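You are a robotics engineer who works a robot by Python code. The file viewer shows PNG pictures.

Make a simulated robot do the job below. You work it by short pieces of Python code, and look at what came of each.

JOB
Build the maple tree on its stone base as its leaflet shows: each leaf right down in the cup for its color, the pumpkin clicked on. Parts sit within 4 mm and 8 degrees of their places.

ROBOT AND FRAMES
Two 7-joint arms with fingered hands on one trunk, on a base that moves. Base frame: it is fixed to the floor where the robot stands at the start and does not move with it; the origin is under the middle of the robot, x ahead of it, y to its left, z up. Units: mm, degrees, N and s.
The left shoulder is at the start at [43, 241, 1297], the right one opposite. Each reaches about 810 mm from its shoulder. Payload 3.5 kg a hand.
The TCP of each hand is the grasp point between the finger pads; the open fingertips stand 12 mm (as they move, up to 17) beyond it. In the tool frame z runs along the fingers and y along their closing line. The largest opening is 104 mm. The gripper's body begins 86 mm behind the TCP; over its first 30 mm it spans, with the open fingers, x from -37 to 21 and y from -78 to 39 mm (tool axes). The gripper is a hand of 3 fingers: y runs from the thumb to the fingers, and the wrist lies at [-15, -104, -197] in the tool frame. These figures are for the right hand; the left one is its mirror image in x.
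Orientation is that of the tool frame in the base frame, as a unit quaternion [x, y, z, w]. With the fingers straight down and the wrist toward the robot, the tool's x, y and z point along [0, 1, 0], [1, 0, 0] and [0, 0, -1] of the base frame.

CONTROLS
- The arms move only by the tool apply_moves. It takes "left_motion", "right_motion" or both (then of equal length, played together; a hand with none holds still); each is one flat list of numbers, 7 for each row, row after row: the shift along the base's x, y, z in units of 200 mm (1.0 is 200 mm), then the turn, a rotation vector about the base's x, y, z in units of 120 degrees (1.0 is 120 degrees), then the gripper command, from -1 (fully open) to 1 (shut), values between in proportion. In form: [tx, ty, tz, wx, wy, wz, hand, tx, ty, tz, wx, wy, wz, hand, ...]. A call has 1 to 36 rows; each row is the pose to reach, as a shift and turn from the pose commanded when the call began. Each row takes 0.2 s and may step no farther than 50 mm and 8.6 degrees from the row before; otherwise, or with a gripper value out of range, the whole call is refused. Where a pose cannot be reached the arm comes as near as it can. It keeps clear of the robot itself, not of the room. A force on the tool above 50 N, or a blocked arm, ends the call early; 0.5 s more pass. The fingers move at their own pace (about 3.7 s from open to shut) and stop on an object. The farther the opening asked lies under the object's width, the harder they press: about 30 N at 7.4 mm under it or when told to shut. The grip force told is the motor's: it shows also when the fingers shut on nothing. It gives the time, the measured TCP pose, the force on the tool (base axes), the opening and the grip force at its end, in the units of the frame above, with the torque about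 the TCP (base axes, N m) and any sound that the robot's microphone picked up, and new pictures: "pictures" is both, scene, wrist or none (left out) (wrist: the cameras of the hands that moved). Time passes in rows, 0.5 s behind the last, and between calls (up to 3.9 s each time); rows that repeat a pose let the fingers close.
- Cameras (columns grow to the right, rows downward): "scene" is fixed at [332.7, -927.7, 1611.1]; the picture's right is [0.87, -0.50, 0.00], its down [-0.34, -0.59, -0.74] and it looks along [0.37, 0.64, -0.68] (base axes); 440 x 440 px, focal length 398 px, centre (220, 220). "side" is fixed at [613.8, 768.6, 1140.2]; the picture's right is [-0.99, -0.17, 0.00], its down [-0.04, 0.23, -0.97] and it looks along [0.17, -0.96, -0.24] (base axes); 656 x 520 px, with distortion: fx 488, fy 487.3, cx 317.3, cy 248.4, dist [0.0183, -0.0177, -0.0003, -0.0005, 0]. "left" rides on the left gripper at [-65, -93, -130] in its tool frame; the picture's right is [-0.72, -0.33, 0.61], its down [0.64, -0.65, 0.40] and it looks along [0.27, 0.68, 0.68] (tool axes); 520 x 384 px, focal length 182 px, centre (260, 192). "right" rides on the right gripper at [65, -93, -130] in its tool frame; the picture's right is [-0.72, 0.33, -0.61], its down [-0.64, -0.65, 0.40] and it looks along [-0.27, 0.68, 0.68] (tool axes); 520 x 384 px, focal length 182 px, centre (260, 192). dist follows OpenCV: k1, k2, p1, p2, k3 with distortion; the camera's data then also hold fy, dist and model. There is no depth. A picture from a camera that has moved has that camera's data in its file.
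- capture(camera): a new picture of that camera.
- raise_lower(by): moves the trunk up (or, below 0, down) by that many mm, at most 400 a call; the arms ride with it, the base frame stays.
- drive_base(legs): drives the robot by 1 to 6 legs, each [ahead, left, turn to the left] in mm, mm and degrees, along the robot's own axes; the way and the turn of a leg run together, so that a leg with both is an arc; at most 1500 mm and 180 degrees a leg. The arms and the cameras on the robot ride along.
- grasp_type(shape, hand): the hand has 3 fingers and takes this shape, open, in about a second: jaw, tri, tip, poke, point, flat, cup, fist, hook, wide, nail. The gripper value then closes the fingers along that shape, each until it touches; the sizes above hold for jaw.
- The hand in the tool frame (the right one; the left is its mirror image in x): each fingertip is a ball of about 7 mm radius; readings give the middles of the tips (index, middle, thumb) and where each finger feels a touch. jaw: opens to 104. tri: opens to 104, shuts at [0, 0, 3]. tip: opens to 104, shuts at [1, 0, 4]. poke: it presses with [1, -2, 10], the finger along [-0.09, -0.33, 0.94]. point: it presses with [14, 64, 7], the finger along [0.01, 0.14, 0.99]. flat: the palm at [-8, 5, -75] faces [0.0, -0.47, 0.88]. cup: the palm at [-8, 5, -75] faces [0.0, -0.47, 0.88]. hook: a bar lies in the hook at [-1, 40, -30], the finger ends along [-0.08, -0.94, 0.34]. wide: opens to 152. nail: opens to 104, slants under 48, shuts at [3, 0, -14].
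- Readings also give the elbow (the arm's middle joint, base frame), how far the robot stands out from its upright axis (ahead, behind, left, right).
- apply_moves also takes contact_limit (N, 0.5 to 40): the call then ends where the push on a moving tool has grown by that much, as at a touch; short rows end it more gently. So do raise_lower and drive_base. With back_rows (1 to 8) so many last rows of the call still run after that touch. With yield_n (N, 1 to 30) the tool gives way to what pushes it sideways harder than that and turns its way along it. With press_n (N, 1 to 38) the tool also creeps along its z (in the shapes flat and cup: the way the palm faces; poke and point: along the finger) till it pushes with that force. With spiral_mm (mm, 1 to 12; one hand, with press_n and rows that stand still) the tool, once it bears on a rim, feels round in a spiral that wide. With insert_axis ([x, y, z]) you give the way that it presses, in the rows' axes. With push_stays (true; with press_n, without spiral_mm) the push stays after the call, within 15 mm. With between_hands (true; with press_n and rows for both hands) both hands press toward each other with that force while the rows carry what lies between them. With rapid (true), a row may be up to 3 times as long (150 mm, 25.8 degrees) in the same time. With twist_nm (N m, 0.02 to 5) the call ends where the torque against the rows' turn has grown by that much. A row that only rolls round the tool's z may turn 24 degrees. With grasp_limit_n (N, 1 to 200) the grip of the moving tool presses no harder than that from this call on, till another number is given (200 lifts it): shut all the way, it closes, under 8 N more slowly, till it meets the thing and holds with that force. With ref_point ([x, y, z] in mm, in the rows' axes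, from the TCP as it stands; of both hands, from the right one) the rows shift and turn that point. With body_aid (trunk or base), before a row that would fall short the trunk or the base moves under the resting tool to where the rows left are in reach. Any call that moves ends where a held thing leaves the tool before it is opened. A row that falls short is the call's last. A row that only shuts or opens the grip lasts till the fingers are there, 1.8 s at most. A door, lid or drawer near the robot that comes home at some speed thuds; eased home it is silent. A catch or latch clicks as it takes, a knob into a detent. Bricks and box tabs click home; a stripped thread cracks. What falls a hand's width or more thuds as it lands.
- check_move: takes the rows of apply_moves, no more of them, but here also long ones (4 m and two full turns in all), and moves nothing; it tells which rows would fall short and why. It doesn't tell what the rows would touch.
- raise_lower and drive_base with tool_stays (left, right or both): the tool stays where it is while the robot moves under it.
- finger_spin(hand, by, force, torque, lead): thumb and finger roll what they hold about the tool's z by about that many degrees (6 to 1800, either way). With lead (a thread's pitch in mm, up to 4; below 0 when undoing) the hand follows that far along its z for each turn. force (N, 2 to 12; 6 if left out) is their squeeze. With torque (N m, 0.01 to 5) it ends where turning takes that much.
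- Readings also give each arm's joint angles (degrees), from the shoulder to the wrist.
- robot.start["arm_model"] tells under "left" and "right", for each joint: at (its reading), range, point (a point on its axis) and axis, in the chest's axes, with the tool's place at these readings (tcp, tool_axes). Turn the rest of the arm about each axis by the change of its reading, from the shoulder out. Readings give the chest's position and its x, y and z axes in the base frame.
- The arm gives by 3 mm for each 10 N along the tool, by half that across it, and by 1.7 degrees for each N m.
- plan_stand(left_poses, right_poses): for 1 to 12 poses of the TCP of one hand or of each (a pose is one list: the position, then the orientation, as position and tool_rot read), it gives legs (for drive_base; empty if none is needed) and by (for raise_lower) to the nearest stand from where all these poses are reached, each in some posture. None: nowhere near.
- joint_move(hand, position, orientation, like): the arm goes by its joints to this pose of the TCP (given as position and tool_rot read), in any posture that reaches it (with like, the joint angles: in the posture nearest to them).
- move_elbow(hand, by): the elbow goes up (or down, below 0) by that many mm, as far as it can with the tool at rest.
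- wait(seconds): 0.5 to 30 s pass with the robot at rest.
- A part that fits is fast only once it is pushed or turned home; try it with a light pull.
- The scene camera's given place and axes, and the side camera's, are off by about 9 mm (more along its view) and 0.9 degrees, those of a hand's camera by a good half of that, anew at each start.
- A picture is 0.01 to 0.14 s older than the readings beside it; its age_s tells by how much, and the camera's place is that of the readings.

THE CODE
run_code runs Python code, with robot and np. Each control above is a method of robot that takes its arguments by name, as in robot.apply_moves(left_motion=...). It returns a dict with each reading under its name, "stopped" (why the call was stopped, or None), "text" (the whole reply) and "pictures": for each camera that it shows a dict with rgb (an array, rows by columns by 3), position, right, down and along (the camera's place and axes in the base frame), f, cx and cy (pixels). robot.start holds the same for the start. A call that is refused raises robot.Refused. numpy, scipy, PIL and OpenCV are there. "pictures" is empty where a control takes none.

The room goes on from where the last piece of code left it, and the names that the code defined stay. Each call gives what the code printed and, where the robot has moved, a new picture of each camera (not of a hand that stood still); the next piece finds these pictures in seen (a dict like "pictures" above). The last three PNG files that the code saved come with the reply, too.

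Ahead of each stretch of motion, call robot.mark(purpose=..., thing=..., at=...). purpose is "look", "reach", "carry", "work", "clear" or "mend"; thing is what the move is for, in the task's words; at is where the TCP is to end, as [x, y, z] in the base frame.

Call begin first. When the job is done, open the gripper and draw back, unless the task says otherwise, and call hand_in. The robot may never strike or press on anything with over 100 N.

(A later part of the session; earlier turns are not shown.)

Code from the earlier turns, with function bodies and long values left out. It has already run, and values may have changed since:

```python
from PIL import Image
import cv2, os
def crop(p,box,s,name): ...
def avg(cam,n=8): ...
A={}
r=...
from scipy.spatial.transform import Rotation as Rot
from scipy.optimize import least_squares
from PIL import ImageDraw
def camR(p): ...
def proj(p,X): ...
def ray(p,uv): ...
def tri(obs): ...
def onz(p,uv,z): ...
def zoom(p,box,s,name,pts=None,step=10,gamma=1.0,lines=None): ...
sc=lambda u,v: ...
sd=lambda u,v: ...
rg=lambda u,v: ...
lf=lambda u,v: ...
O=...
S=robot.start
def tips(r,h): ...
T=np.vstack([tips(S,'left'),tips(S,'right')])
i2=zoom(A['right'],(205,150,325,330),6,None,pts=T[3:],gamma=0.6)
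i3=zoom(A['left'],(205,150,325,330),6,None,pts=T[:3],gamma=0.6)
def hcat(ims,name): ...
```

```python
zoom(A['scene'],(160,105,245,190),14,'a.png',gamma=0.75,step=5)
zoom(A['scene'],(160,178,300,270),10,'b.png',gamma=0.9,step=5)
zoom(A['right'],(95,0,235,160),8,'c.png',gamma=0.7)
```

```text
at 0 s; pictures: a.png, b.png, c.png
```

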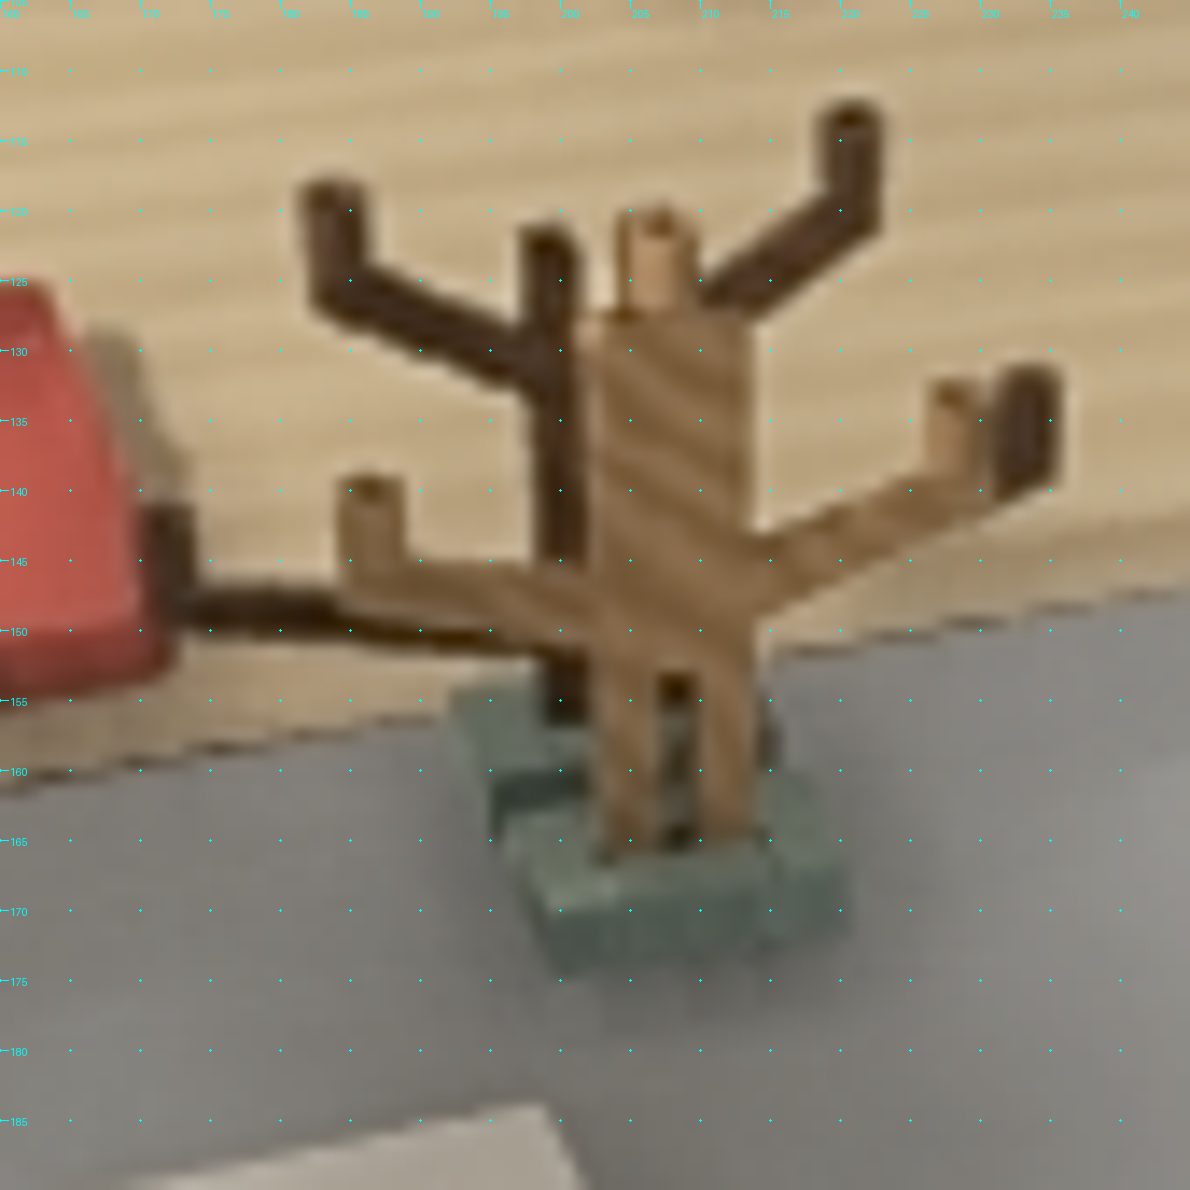

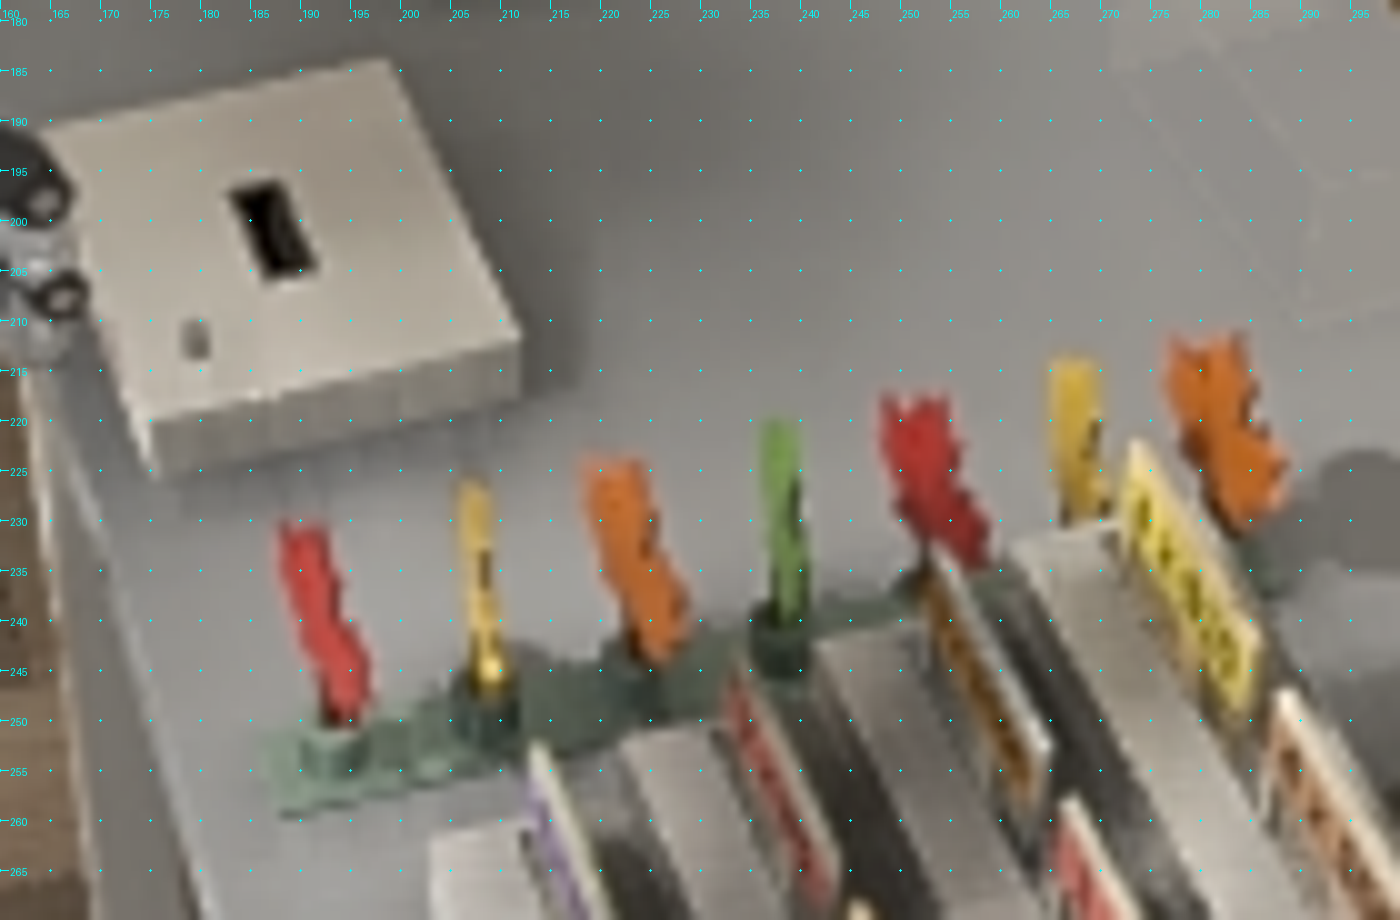

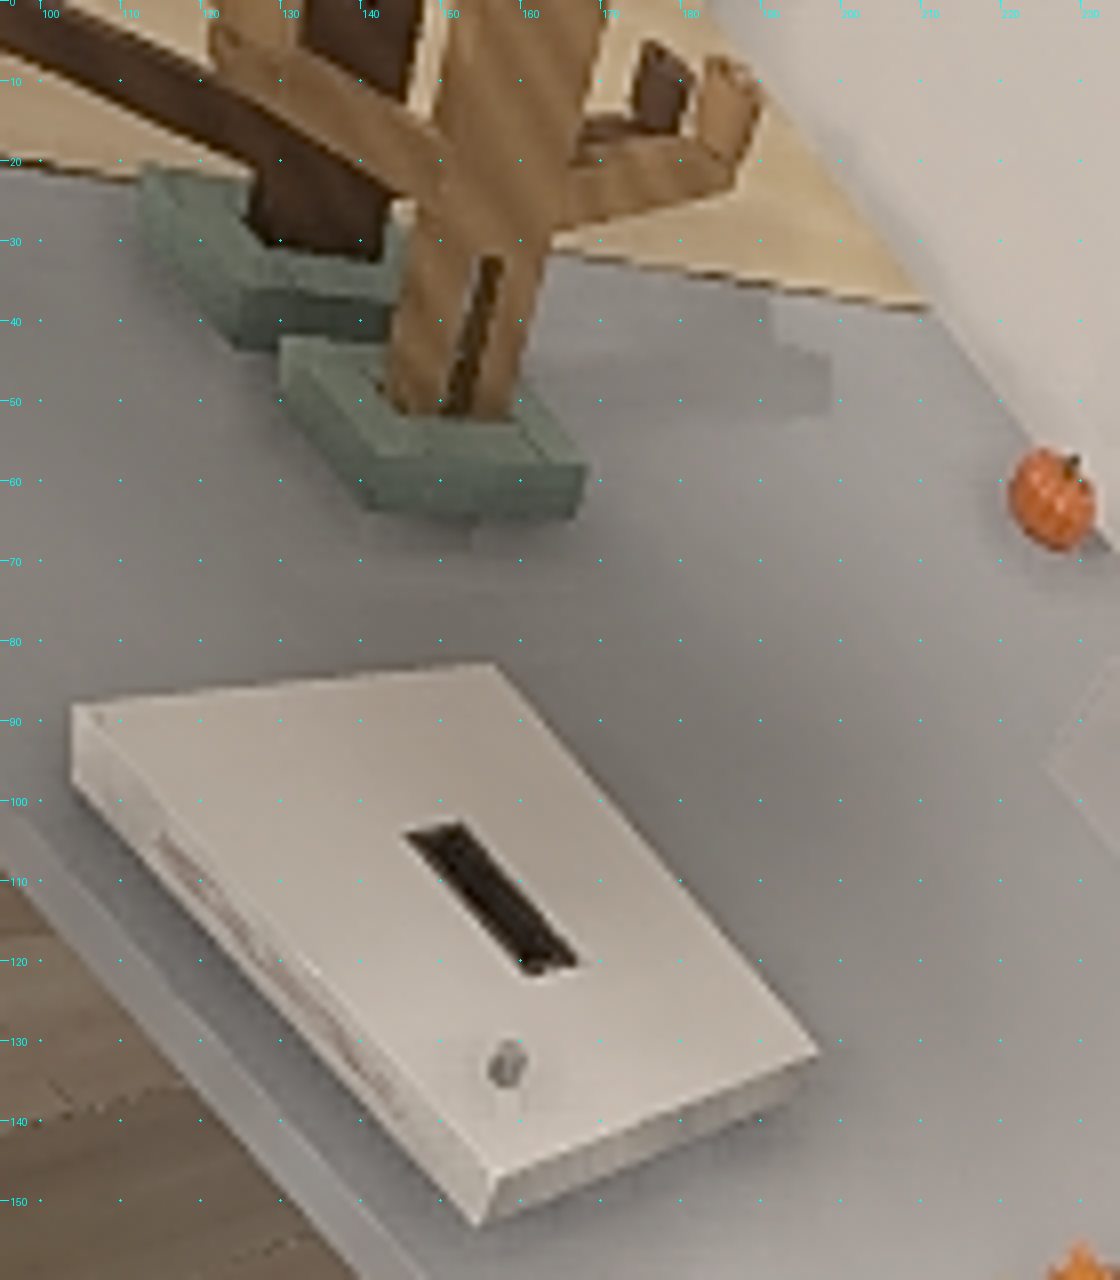

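```python
zoom(A['left'],(210,80,365,165),9,'a.png',gamma=0.75,step=5)
zoom(A['left'],(330,5,440,100),11,'b.png',gamma=0.9,step=5)
zoom(A['right'],(180,125,300,220),11,'c.png',gamma=0.7,step=5)
```

```text
at 0 s; pictures: a.png, b.png, c.png
```

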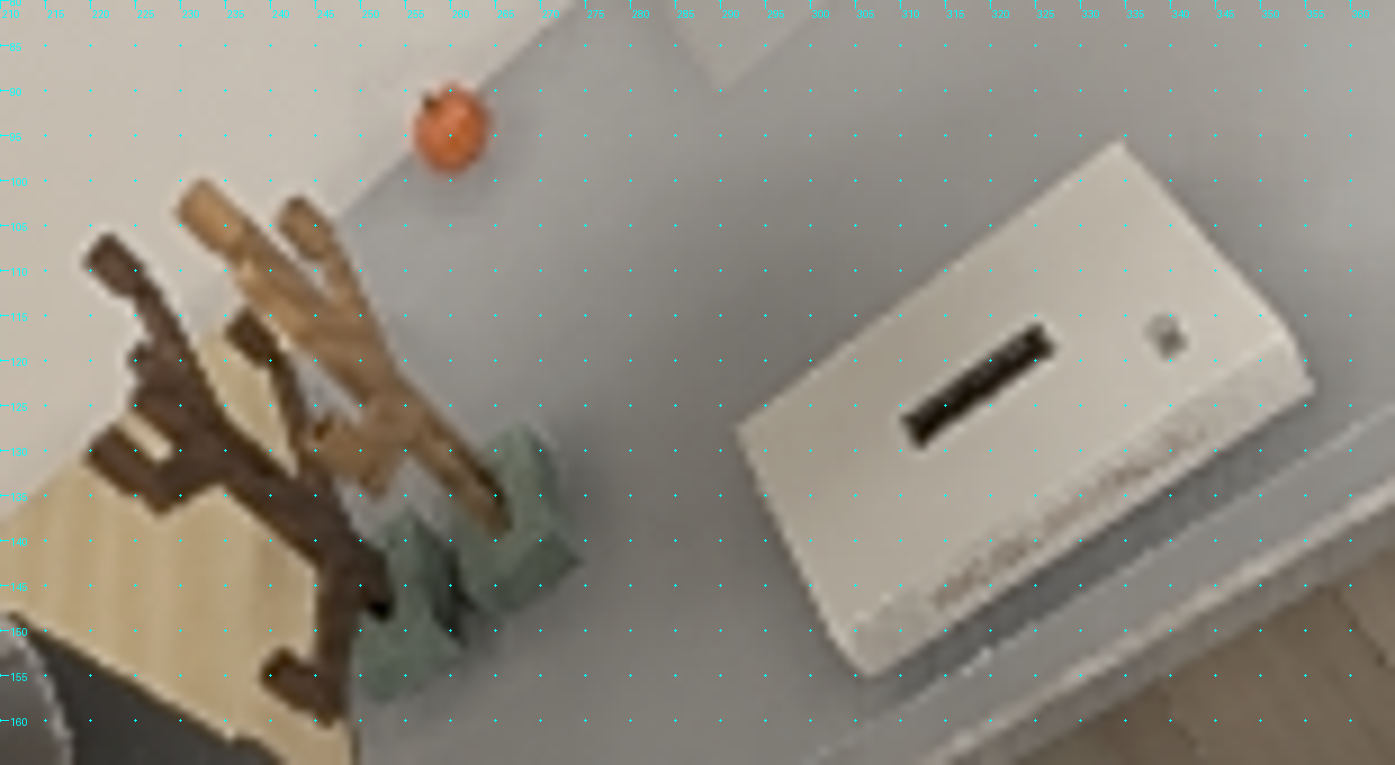

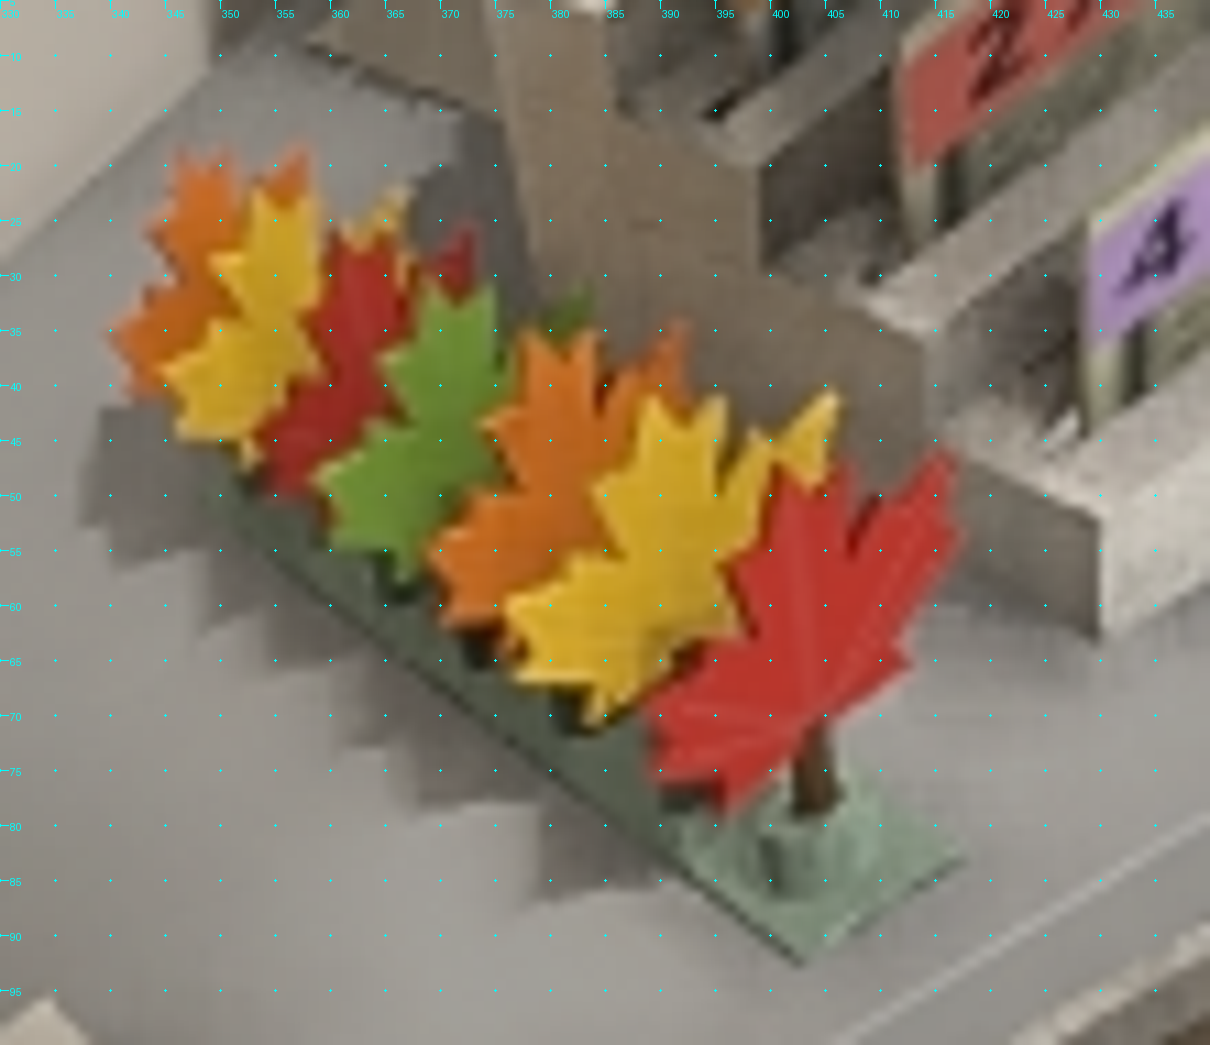

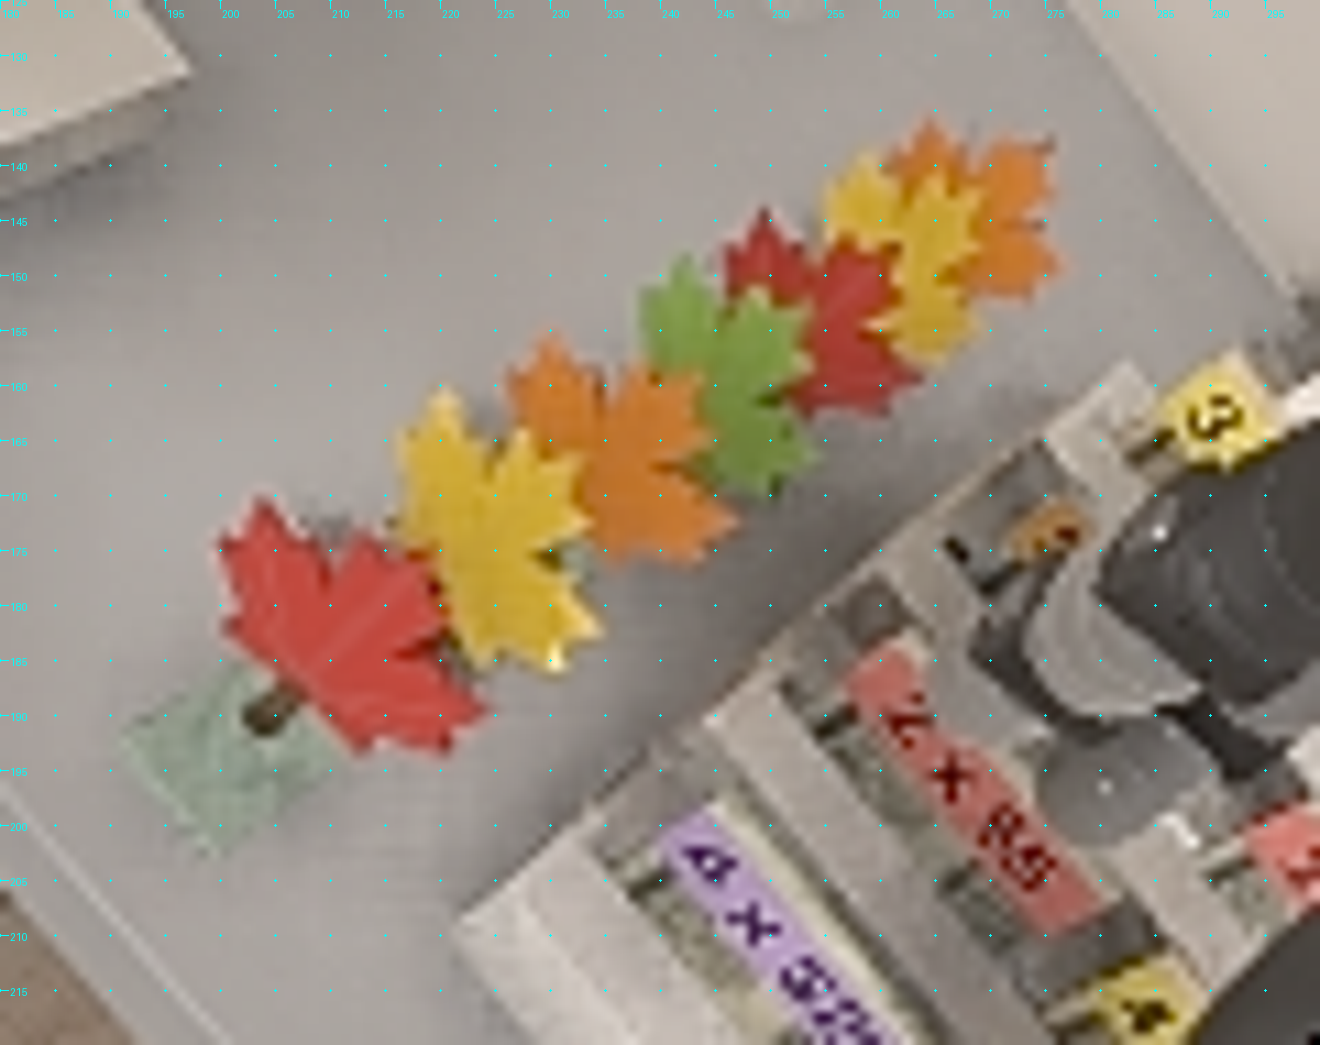

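```python
PICS={c+'0':(c,A[c]) for c in A}
OBS=[] # (pic, landmark, uv, sigma)
def add(pic,box,s,d,sig=0.5):
    for k,(u,v) in d.items(): OBS.append((pic,k,np.array([box[0]+u/s,box[1]+v/s]),sig))
add('side0',(90,250),7,dict(Ltop=(703,66),DupF=(242,172),DupN=(790,256),DloF=(95,513),DloN=(1029,702),LcupN=(1018,375),LcupF=(438,282),knob=(469,175),
    Lslot=(720,609),hDNL=(657,1057),hDFL=(332,973),hDNR=(787,955),hLNL=(840,908)))
add('side0',(240,245),8,dict(bFL=(203,802),bFR=(479,557),bNR=(944,627),bNL=(737,897),bNLb=(737,1005),bNRb=(944,718),pegtop=(823,604),pegbot=(823,652),
    sFL=(512,742),sNL=(595,759),sNR=(671,674),sFR=(594,662),rNL=(1056,560),rNR=(1092,523),rFL=(42,402),
    c1=(1005,468),c2=(846,444),c3=(695,421),c4=(546,402),c5=(403,380),c6=(262,360),c7=(126,340),
    t1=(1012,190),t2=(855,168),t3=(699,150),t4=(549,134),t5=(402,115),t6=(265,98),t7=(121,81)))
add('scene0',(160,105),14,dict(Ltop=(657,222),DupF=(851,118),DupN=(333,196),DloF=(1031,381),DloN=(160,520),LcupN=(371,490),LcupF=(957,395),hLNR=(552,908),hLFR=(851,862),hDNL=(445,692),hDNR=(490,786)))
add('scene0',(160,178),10,dict(bFL=(387,59),bFR=(522,335),bNR=(146,419),bNRb=(156,480),bFRb=(521,396),pegtop=(194,326),pegbot=(197,351),sFL=(281,180),sNL=(229,188),sNR=(266,282),sFR=(319,271),rNR=(281,816),c1=(335,722),mNL=(430,838)))
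add('right0',(95,0),8,dict(bFL=(494,662),bFR=(821,1051),bNR=(499,1174),bNL=(72,705),bNLb=(72,780),bNRb=(478,1228),pegtop=(512,1052),pegbot=(503,1076),sFL=(461,820),sNL=(402,833),sNR=(530,978),sFR=(583,965),
    LcupF=(738,76),DloF=(672,56),pump=(1052,500),hLNL=(280,338),hLNR=(377,457),hLFR=(587,464),hDNL=(140,165),hDNR=(243,288),tFL=(932,308)))
add('right0',(180,125),11,dict(rNL=(115,737),rNR=(212,862),c1=(260,719),t1=(440,548),t3=(703,372),t5=(893,245),t7=(1053,142),mNL=(500,880),mNLb=(458,920)))
add('left0',(210,80),9,dict(bFL=(736,428),bFR=(1118,141),bNR=(1286,328),bNRb=(1314,387),bNL=(835,634),bNLb=(866,680),pegtop=(1160,326),pegbot=(1173,346),sFL=(899,420),sNL=(917,450),sNR=(1056,348),sFR=(1036,322),
    pump=(451,130),Ltop=(192,194),LcupF=(290,207),DupF=(98,246),DupN=(101,443),DloF=(238,321),DloN=(274,662),LcupN=(320,430),hLFR=(529,423)))
add('left0',(330,5),11,dict(rNL=(806,962),rNR=(966,856),c1=(816,806),mNL=(1102,517),mNLb=(1102,642)))
add('scene0',(150,90),7,dict(pump=(975,464),knob=(1066,585),tFL=(957,350),tNL=(2,511)))
add('side0',(30,240),4,dict(pump=(143,375)))
add('right0',(90,0),5.5,dict(knob=(940,505)));add('left0',(200,0),5.5,dict(knob=(494,292)))
KNOWN={}  # name -> (xyz, sigma)
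for n,i in dict(Lth=2,Lmid=1,Rth=5,Rin=3,Rmid=4).items(): KNOWN[n]=(T[i],2.0)
add('side0',(0,0),1,dict(Rth=(475,195.3),Rin=(416.5,193.7),Lth=(625.5,221.3),Lmid=(524,221)),0.8)
add('scene0',(0,0),1,dict(Rth=(110.6,227.5),Rmid=(163.5,212.5),Lth=(15.6,146.5)),0.8)
CAL={c:np.zeros(6) for c in A}
def fix(c,p,d=None):
    d=CAL[c] if d is None else d
    R=camR(p); R=Rot.from_matrix(R.T).as_matrix().T
    q=dict(p); q['position']=np.array(p['position'],float)+d[:3]@R
    R2=Rot.from_rotvec(np.radians(d[3:])).as_matrix().T@R
    q['right'],q['down'],q['along']=R2
    return q
SAMEZ=[['bFL','bFR','bNR','bNL','sFL','sNL','sNR','sFR','pegbot'],['bNLb','bNRb','bFRb','tFL','tNL','mNLb'],['DupF','DupN'],['DloF','DloN'],['LcupF','LcupN'],
 ['hDNL','hDFL','hDNR','hLNL','hLNR','hLFR'],['rNL','rNR','rFL'],['c%d'%i for i in range(1,8)],['t%d'%i for i in range(1,8)]]
SAMEXY=[('bNL','bNLb'),('bNR','bNRb'),('bFR','bFRb'),('pegtop','pegbot'),('mNL','mNLb'),('Ltop','Lslot')]+[('c%d'%i,'t%d'%i) for i in range(1,8)]
LM={}
def extra(L):
    r=[]
    for i in range(2,7): r+=list((L['c%d'%i]-(L['c1']+(L['c7']-L['c1'])*(i-1)/6))/0.3)
    r+=list((L['bFL']+L['bNR']-L['bFR']-L['bNL'])[:2]/0.4)
    r.append((np.linalg.norm(L['bFL']-L['bNR'])-np.linalg.norm(L['bFR']-L['bNL']))/0.4)
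    return r
def BA(verbose=True):
    names=sorted({o[1] for o in OBS}); cams=list(CAL)
    for n in names:
        if n not in LM:
            ob=[(fix(*PICS[o[0]]),o[2]) for o in OBS if o[1]==n]
            LM[n]=KNOWN[n][0].copy() if n in KNOWN else (tri(ob)[0] if len(ob)>1 else onz(ob[0][0],ob[0][1],790))
    byp={}
    for o in OBS: byp.setdefault(o[0],[]).append(o)
    idx={n:i for i,n in enumerate(names)}
    pre={k:([idx[o[1]] for o in v],np.array([o[2] for o in v]),np.array([o[3] for o in v])[:,None]) for k,v in byp.items()}
    def res(x):
        D={c:x[6*i:6*i+6] for i,c in enumerate(cams)}; X=x[24:].reshape(-1,3); L=dict(zip(names,X)); r=[]
        for k,(ii,uv,sg) in pre.items():
            c,p=PICS[k]; r+=list(((np.atleast_2d(proj(fix(c,p,D[c]),X[ii]))-uv)/sg).ravel())
        for c in cams: r+=list(D[c]/(np.array([7,7,12,.8,.8,.8]) if c in('scene','side') else np.array([4,4,5,.45,.45,.45])))
        for n,(v,s) in KNOWN.items():
            if n in L: r+=list((L[n]-v)/s)
        for g in SAMEZ:
            z=np.array([L[n][2] for n in g if n in L]); r+=list((z-z.mean())/0.4)
        for a,b in SAMEXY: r+=list((L[a]-L[b])[:2]/(5 if a=='Ltop' else 1.5 if a[0]=='c' else 0.3))
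        return np.array(r+extra(L))
    x0=np.concatenate([CAL[c] for c in cams]+[LM[n] for n in names])
    s=least_squares(res,x0,loss='soft_l1',f_scale=1.5,x_scale='jac',max_nfev=60)
    for i,c in enumerate(cams): CAL[c]=s.x[6*i:6*i+6]
    for n,v in zip(names,s.x[24:].reshape(-1,3)): LM[n]=v
    sd_=np.sqrt(np.diag(np.linalg.pinv(s.jac.T@s.jac)))
    for i,c in enumerate(cams): print(c,np.round(CAL[c],2).tolist(),np.round(sd_[6*i:6*i+6],2).tolist())
    for o in OBS:
        e=proj(fix(*PICS[o[0]]),LM[o[1]])-o[2]
        if np.abs(e).max()>2*o[3]: print('  out',o[0],o[1],e)
    if verbose:
        for n in names: print(n,LM[n],sd_[24+3*idx[n]:27+3*idx[n]])
BA()
```

```text
scene [1.02, 7.5, 5.7, -0.15, 0.37, 0.41] [4.15, 4.35, 7.17, 0.24, 0.23, 0.21]
side [6.72, 2.1, -3.55, -0.3, 0.62, -0.1] [4.27, 2.62, 5.1, 0.16, 0.23, 0.14]
left [-1.8, 2.14, -0.02, -0.35, -0.98, -0.37] [2.83, 2.28, 2.06, 0.23, 0.24, 0.2]
right [-0.71, -5.06, -1.87, -0.79, -0.09, -0.03] [2.2, 2.05, 2.02, 0.23, 0.24, 0.19]
DloF [1027.6  151.5  852.8] [4.1 3.5 2. ]
DloN [803.8 205.1 852.7] [2.9 3.3 2. ]
DupF [979.6 162.5 934.3] [3.8 3.5 1.8]
DupN [851.2 193.7 934.2] [3.1 3.3 1.8]
LcupF [973.6  99.6 890.3] [3.6 3.3 1.8]
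LcupN [828.1 135.2 890.2] [2.9 3.1 1.8]
Lmid [ 448.4  141.8 1025.8] [1.4 2.  1.4]
Lslot [903.4 118.8 825.4] [4.  5.7 3.1]
Lth [ 328.6  130.9 1027.7] [1.5 1.8 1.3]
Ltop [900.4 117.5 948.4] [3.3 3.2 1.8]
Rin [ 563.7 -264.5 1002.9] [1.6 2.  1.6]
Rmid [ 564.8 -282.2 1001.4] [1.6 1.8 1.8]
Rth [ 445.9 -270.4 1002.9] [1.4 1.8 1.4]
bFL [814.2  30.8 778.2] [2.7 2.8 2. ]
bFR [ 783.8 -115.4  778.1] [2.5 2.7 1.9]
bFRb [ 783.8 -115.4  753.5] [2.5 2.7 2.1]
bNL [696.8  55.2 778.1] [2.2 2.6 1.9]
bNLb [696.8  55.2 753.6] [2.2 2.6 2.1]
bNR [666.5 -91.  778.2] [1.9 2.5 1.9]
bNRb [666.5 -91.1 753.6] [1.9 2.5 2.1]
c1 [ 660.6 -222.5  769.5] [1.9 2.6 2.1]
c2 [ 704.3 -233.   769.5] [2.1 2.7 2.1]
c3 [ 747.9 -243.5  769.6] [2.3 2.9 2.1]
c4 [ 791.6 -254.   769.5] [2.6 3.  2.1]
c5 [ 835.2 -264.5  769.5] [2.8 3.2 2.1]
c6 [ 878.9 -275.   769.6] [3.1 3.5 2.1]
c7 [ 922.5 -285.5  769.6] [3.3 3.7 2.1]
hDFL [960.4 188.7 771.8] [3.9 3.7 2.3]
hDNL [881.4 208.1 771.9] [3.4 3.4 2.3]
hDNR [872.  165.7 771.6] [3.2 3.3 2.2]
hLFR [933.6  87.1 771.7] [3.9 3.3 2.3]
hLNL [867.3 147.7 771.9] [3.2 3.2 2.2]
hLNR [857.8 105.9 771.8] [3.5 3.3 2.3]
knob [1100.1 -154.8  831.3] [4.3 3.7 2.3]
mNL [ 659.4 -283.   779.9] [2.1 2.8 2.3]
mNLb [ 659.4 -283.   753.5] [2.1 2.8 2.1]
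pegbot [693.2 -70.9 778.2] [2.1 2.5 1.9]
pegtop [693.2 -70.8 789.3] [2.1 2.5 2. ]
pump [1194.    21.1  766.4] [5.  3.9 2.6]
rFL [ 946.8 -277.5  751.7] [3.9 5.7 2.2]
rNL [ 645.1 -203.1  751.7] [2.  2.7 2.1]
rNR [ 637.3 -233.4  751.6] [2.  2.7 2.1]
sFL [754.8  -7.4 778.3] [2.4 2.7 1.9]
sFR [744.4 -56.2 778.1] [2.4 2.7 1.9]
sNL [736.3  -3.7 778.2] [2.4 2.7 1.9]
sNR [726.6 -52.6 778.2] [2.3 2.6 1.9]
t1 [ 661.  -222.8  848. ] [2.  2.7 1.8]
t2 [ 703.9 -233.1  848.1] [2.3 3.1 1.8]
t3 [ 747.7 -243.6  848.1] [2.4 2.9 1.8]
t4 [ 791.1 -253.9  848. ] [2.7 3.4 1.8]
t5 [ 834.5 -264.2  848. ] [2.9 3.3 1.8]
t6 [ 877.7 -275.4  848.1] [3.2 3.7 1.8]
t7 [ 922.5 -285.7  848.1] [3.4 3.6 1.8]
tFL [1269.8  135.4  753.5] [6.6 5.1 2.1]
tNL [734.5 262.7 753.6] [3.5 5.  2.1]
at 0 s; pictures: none, as the robot has not moved
```

```python
F={c:fix(c,A[c]) for c in A}
TL,e=tri([(F['scene'],np.array([367.6,174])),(F['side'],np.array([218,176.]))]);print(TL,e)
BR=onz(F['scene'],(386,401),756);BL=onz(F['scene'],(299,256.6),756);TR=onz(F['side'],(289.8,165),TL[2]);print(BR,BL,TR)
ex=(BR-BL);ey=BL-TL;print(np.linalg.norm(ex),np.linalg.norm(ey))
def rect(p,o,ex,ey,s,name=None):
    W=int(np.linalg.norm(ex)*s);H=int(np.linalg.norm(ey)*s)
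    u,v=np.meshgrid((np.arange(W)+.5)/W,(np.arange(H)+.5)/H)
    X=o+u.reshape(-1,1)*ex+v.reshape(-1,1)*ey; uv=proj(p,X).reshape(H,W,2).astype(np.float32)-0.5
    im=Image.fromarray(cv2.remap(p['rgb'],uv[...,0],uv[...,1],cv2.INTER_LANCZOS4))
    if name: im.save(name)
    return im
rect(F['scene'],TL,ex,ey,3.4,'a.png');rect(F['side'],TL,ex,ey,3,'b.png')
zoom(A['scene'],(300,235,400,345),12,'c.png',step=100,gamma=0.7)
```

```text
[1055.5 -423.3 1015.1] [-0.  0. -0. -0.]
[ 813.1 -798.9  756. ] [ 913.1 -386.7  756. ] [ 955.6 -820.2 1015.1]
424.18118721801466 297.9744655467536
at 0 s; pictures: a.png, b.png, c.png
```

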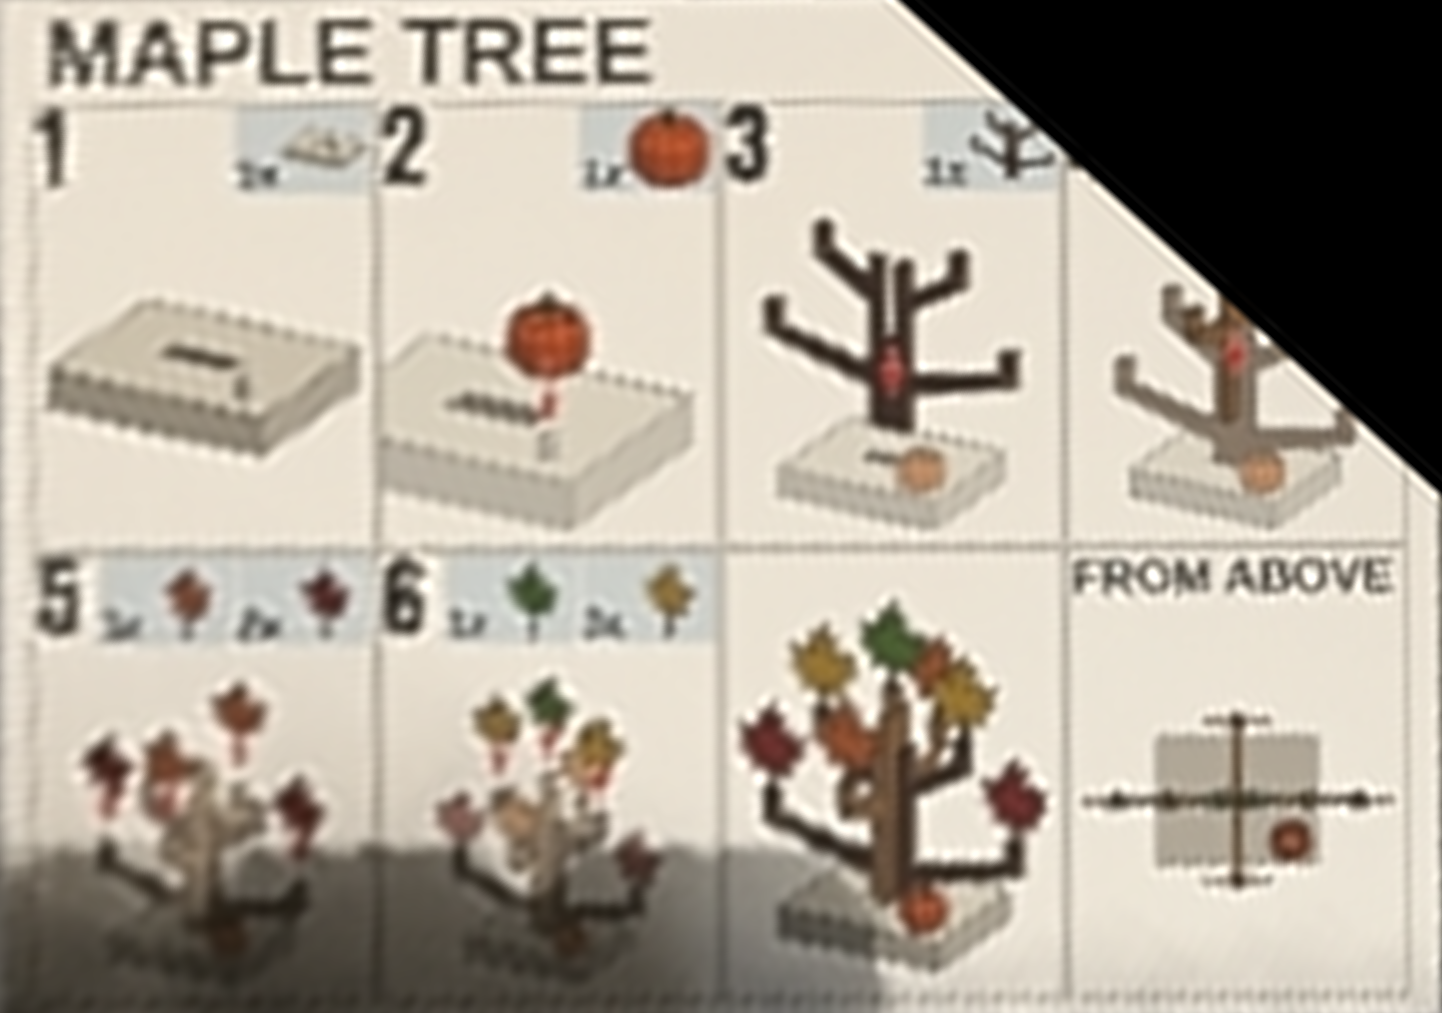

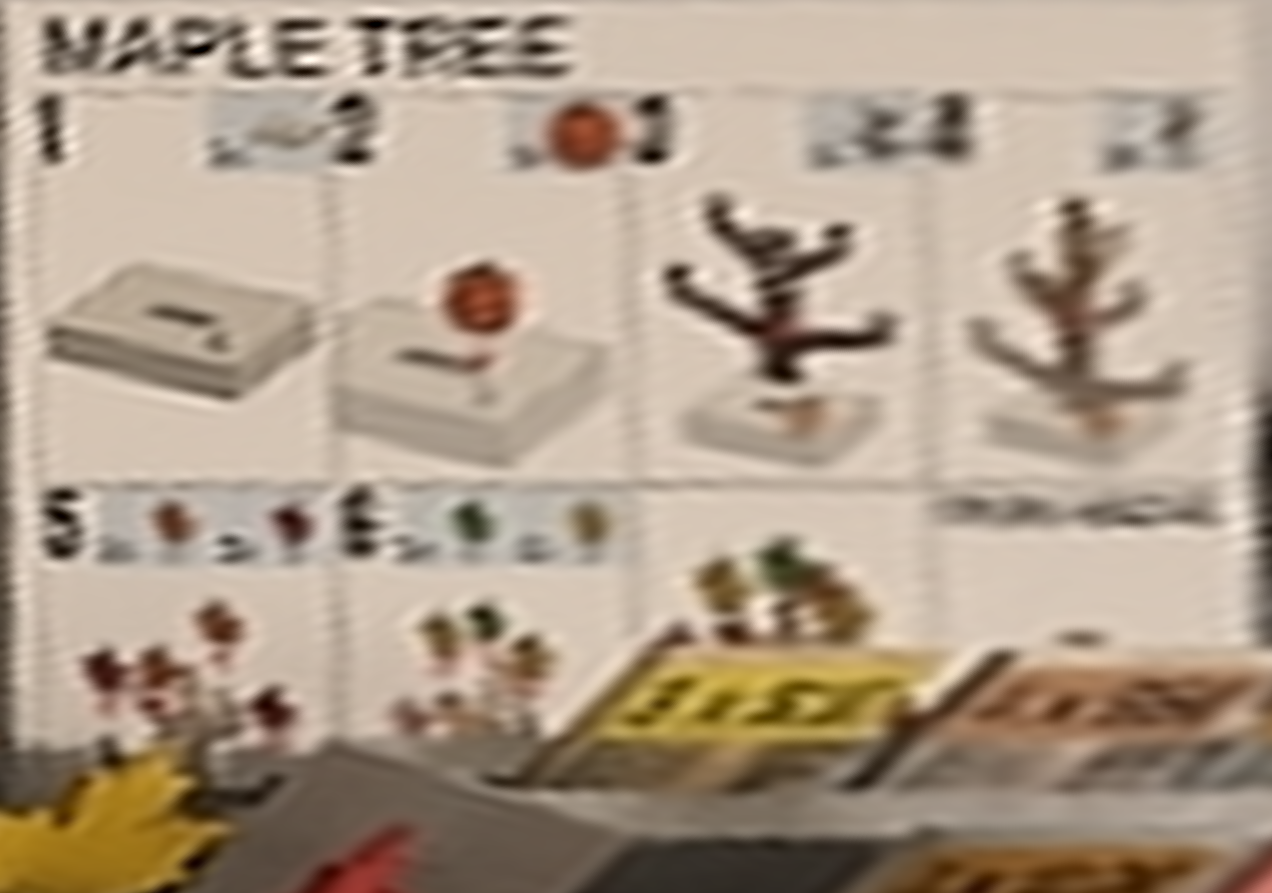

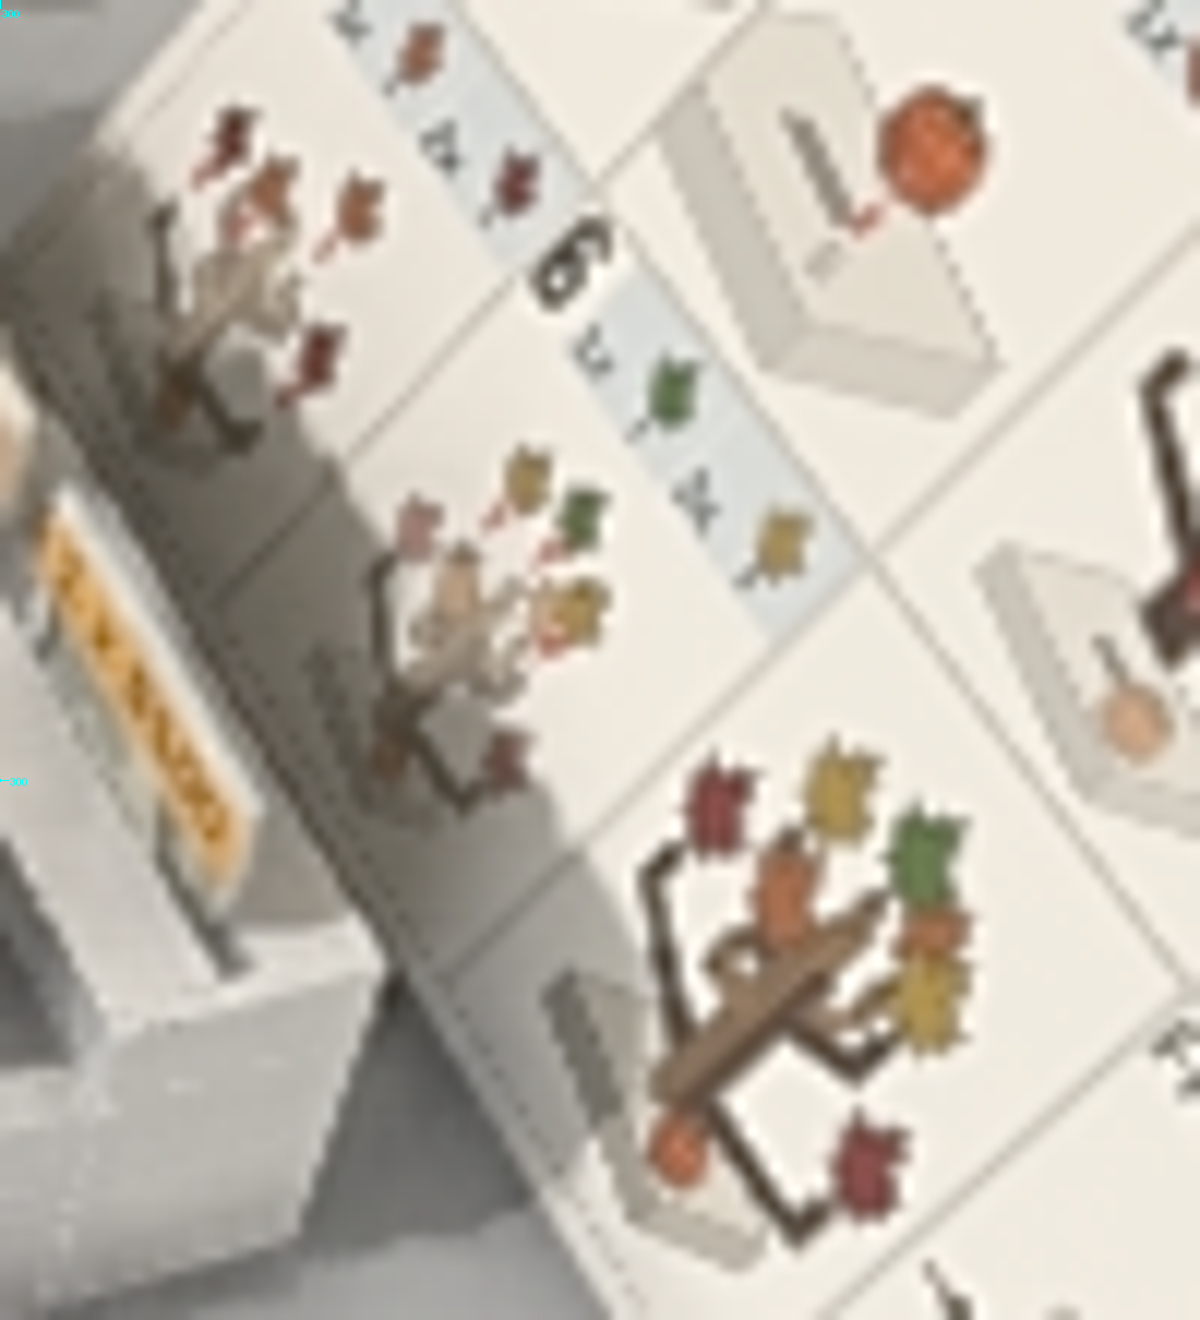

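```python
R0=Rot.from_quat([2**-.5,2**-.5,0,0])
def ori(yaw,pitch=0,roll=0): # yaw about z; pitch>0 tips fingers away from the wrist; roll about closing line
    return Rot.from_euler('z',yaw,degrees=True)*Rot.from_euler('y',-pitch,degrees=True)*Rot.from_euler('x',roll,degrees=True)*R0
def P7(p,R): return [float(v) for v in list(p)+list(R.as_quat())]
def ps(l=None,r=None):
    kw={}
    if l: kw['left_poses']=[P7(*a) for a in l]
    if r: kw['right_poses']=[P7(*a) for a in r]
    try: return robot.plan_stand(**kw)['text']
    except Exception as e: return repr(e)
pp=((1194,21,768),ori(-13)); pq=((693,-71,795),ori(-35))
print(ps([pp])); print(ps([pp,pq])); print(ps(r=[((1194,21,768),ori(5))]));print(ps(r=[((1194,21,768),ori(5)),((693,-71,795),ori(10))]))
Lp=[((915,178,905),ori(-103.5)),((740,-30,910),ori(-11.7)),((740,-30,960),ori(-11.7)),((900,117,915),ori(-103.5)),((740,-30,940),ori(-101.7)),((740,-30,1090),ori(-101.7))]
Rp=[((661,-222,825),ori(-5)),((922,-285,825),ori(-5)),((763,83,910),ori(-11.7)),((763,83,1040),ori(-11.7)),((667,-15,1010),ori(-11.7)),((740,-30,1070),ori(-11.7))]
print(ps(Lp));print(ps(r=Rp));print(ps(Lp,Rp)); print(ps(Lp+[pp,pq],Rp))
```

```text
legs: [[525.0, 0.0, 0.0], [0.0, 0.0, -15.0]]
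by: -200.0
legs: [[450.0, 225.0, 0.0], [0.0, 0.0, -60.0]]
by: -300.0
legs: [[450.0, 75.0, 0.0], [0.0, 0.0, 15.0]]
by: -300.0
legs: [[450.0, 75.0, 0.0], [0.0, 0.0, 60.0]]
by: -100.0
legs: [[450.0, 150.0, 0.0]]
by: -100.0
legs: [[300.0, 75.0, 0.0]]
by: -100.0
legs: [[300.0, 75.0, 0.0], [0.0, 0.0, -15.0]]
by: -200.0
legs: None
by: None
at 0 s; pictures: scene, side
```

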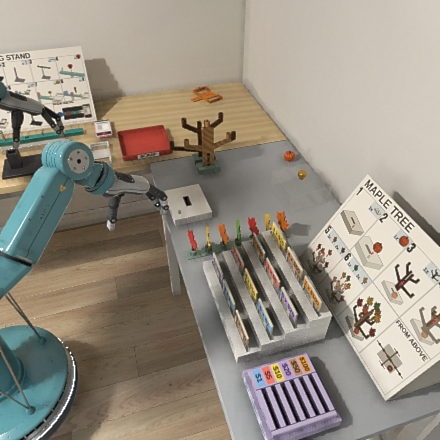

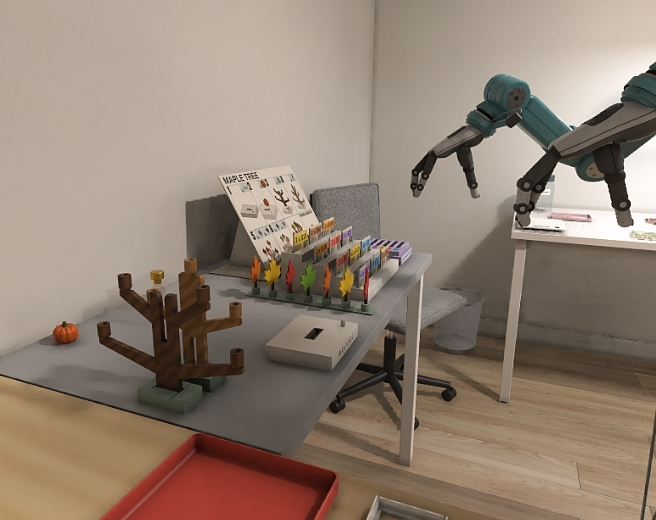

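```python
AM=S['arm_model']
def rotm(a,t):
    a=np.array(a)/np.linalg.norm(a);K=np.array([[0,-a[2],a[1]],[a[2],0,-a[0]],[-a[1],a[0],0]]);return np.eye(3)+np.sin(t)*K+(1-np.cos(t))*K@K
def FK(h,q):
    m=AM[h];R=np.eye(3);t=np.zeros(3);pts=[];axs=[]
    for i in range(7):
        p=np.array(m['point'][i]);pts.append(R@p+t);axs.append(R@np.array(m['axis'][i]))
        Ri=rotm(m['axis'][i],np.radians(q[i]-m['at'][i]));t=t+R@(p-Ri@p);R=R@Ri
    return R@np.array(m['tcp'])+t,R@np.array(m['tool_axes']).T,np.array(pts),np.array(axs)
def IK(h,p,R,q0=None,it=60):
    m=AM[h];rg_=np.array(m['range']);q=np.array(m['at'] if q0 is None else q0,float);mid=rg_.mean(1);half=(rg_[:,1]-rg_[:,0])/2
    for k in range(it):
        x,Rx,pts,axs=FK(h,q)
        e=np.concatenate([(p-x)/200,Rot.from_matrix(R@Rx.T).as_rotvec()])
        J=np.vstack([np.cross(axs,x-pts).T/200,axs.T]);Ji=J.T@np.linalg.inv(J@J.T+1e-3*np.eye(6))
        n=np.linalg.norm(e); dq=Ji@(e*min(1,0.4/max(n,1e-9)))
        if k<it-8: dq+=(np.eye(7)-Ji@J)@(-0.3*((q-mid)/half)**7)
        q=np.clip(q+np.degrees(dq),rg_[:,0],rg_[:,1])
    x,Rx,pts,axs=FK(h,q);err=np.linalg.norm(p-x)+np.degrees(Rot.from_matrix(R@Rx.T).magnitude())*3
    return q,err,np.min(np.minimum(q-rg_[:,0],rg_[:,1]-q)),pts
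def chest(x,y,hd,dz,bow=3.7,fw=22):
    Rc=(Rot.from_euler('z',hd,degrees=True)*Rot.from_euler('y',bow,degrees=True)).as_matrix()
    return np.array([x+fw*np.cos(np.radians(hd)),y+fw*np.sin(np.radians(hd)),1299.4+dz]),Rc
def test(st,h,poses,v=False):
    c,Rc=chest(*st);out=[]
    for p,R in poses:
        q,err,mg,pts=IK(h,Rc.T@(np.array(p)-c),Rc.T@R.as_matrix(),AM['right']['at'])
        out.append(round(mg) if err<2 else -round(err))
        if v: print(p,q,'elbow',c+Rc@pts[3])
    return out
PSI=-13.4; ex_=np.array([np.cos(np.radians(PSI)),np.sin(np.radians(PSI)),0]); ey_=np.array([-ex_[1],ex_[0],0])
for xp in (200,270,340):
  for yp in (130,200):
    for dz in (0,-100):
        w=xp*ex_+yp*ey_; st=(w[0],w[1],PSI,dz)
        print(xp,yp,dz,test(st,'left',Lp),test(st,'right',Rp+[((693,-71,795),ori(10))]))
print(onz(F['scene'],(77,370),60))
```

```text
200 130 0 [-1423, 28, 28, -1551, 33, 38] [48, -518, 7, 12, 16, 26, 34]
200 130 -100 [-1407, 23, 24, -1211, 37, 33] [37, -1382, 11, 12, 29, 31, 38]
200 200 0 [-1515, 20, 21, -1393, 22, 27] [54, -240, 21, 25, 19, 26, 42]
200 200 -100 [-1260, 23, 24, -216, 26, 26] [38, -449, 24, 26, 26, 31, 45]
270 130 0 [-19, 26, 18, 11, 42, 40] [38, -316, 13, 15, 4, 26, 38]
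270 130 -100 [27, 14, 24, 31, 42, 37] [22, 25, 15, 15, 22, 32, 35]
270 200 0 [-6, 22, 19, 14, 32, 35] [39, -1394, 23, 21, 10, 26, 46]
270 200 -100 [31, 17, 23, 34, 35, 35] [23, 21, 18, 28, 11, 28, 30]
340 130 0 [37, 22, 14, 40, 42, 33] [26, 36, 14, 14, 6, 23, 40]
340 130 -100 [33, 6, 20, 36, 35, 36] [9, 42, 15, 13, 11, 25, 23]
340 200 0 [40, 19, 12, 42, 37, 40] [27, 41, 21, 16, 3, 13, 35]
340 200 -100 [36, 4, 23, 38, 40, 40] [10, 48, 3, 26, -5, 14, 17]
[225.5  32.3  60. ]
at 0 s; pictures: none, as the robot has not moved
```

```python
i1=zoom(A['side'],(160,185,260,295),8,None,gamma=0.7)
i2=zoom(A['left'],(330,0,380,40),12,None,gamma=0.7,step=5)
hcat([i1,i2],'a.png')
i1=zoom(A['right'],(280,110,370,175),9,None,gamma=0.7)
i2=zoom(A['scene'],(270,130,360,225),8,None,gamma=0.8)
hcat([i1,i2],'b.png')
zoom(A['side'],(30,305,100,360),16,'c.png',step=5,gamma=0.8)
```

```text
at 0 s; pictures: a.png, b.png, c.png
```

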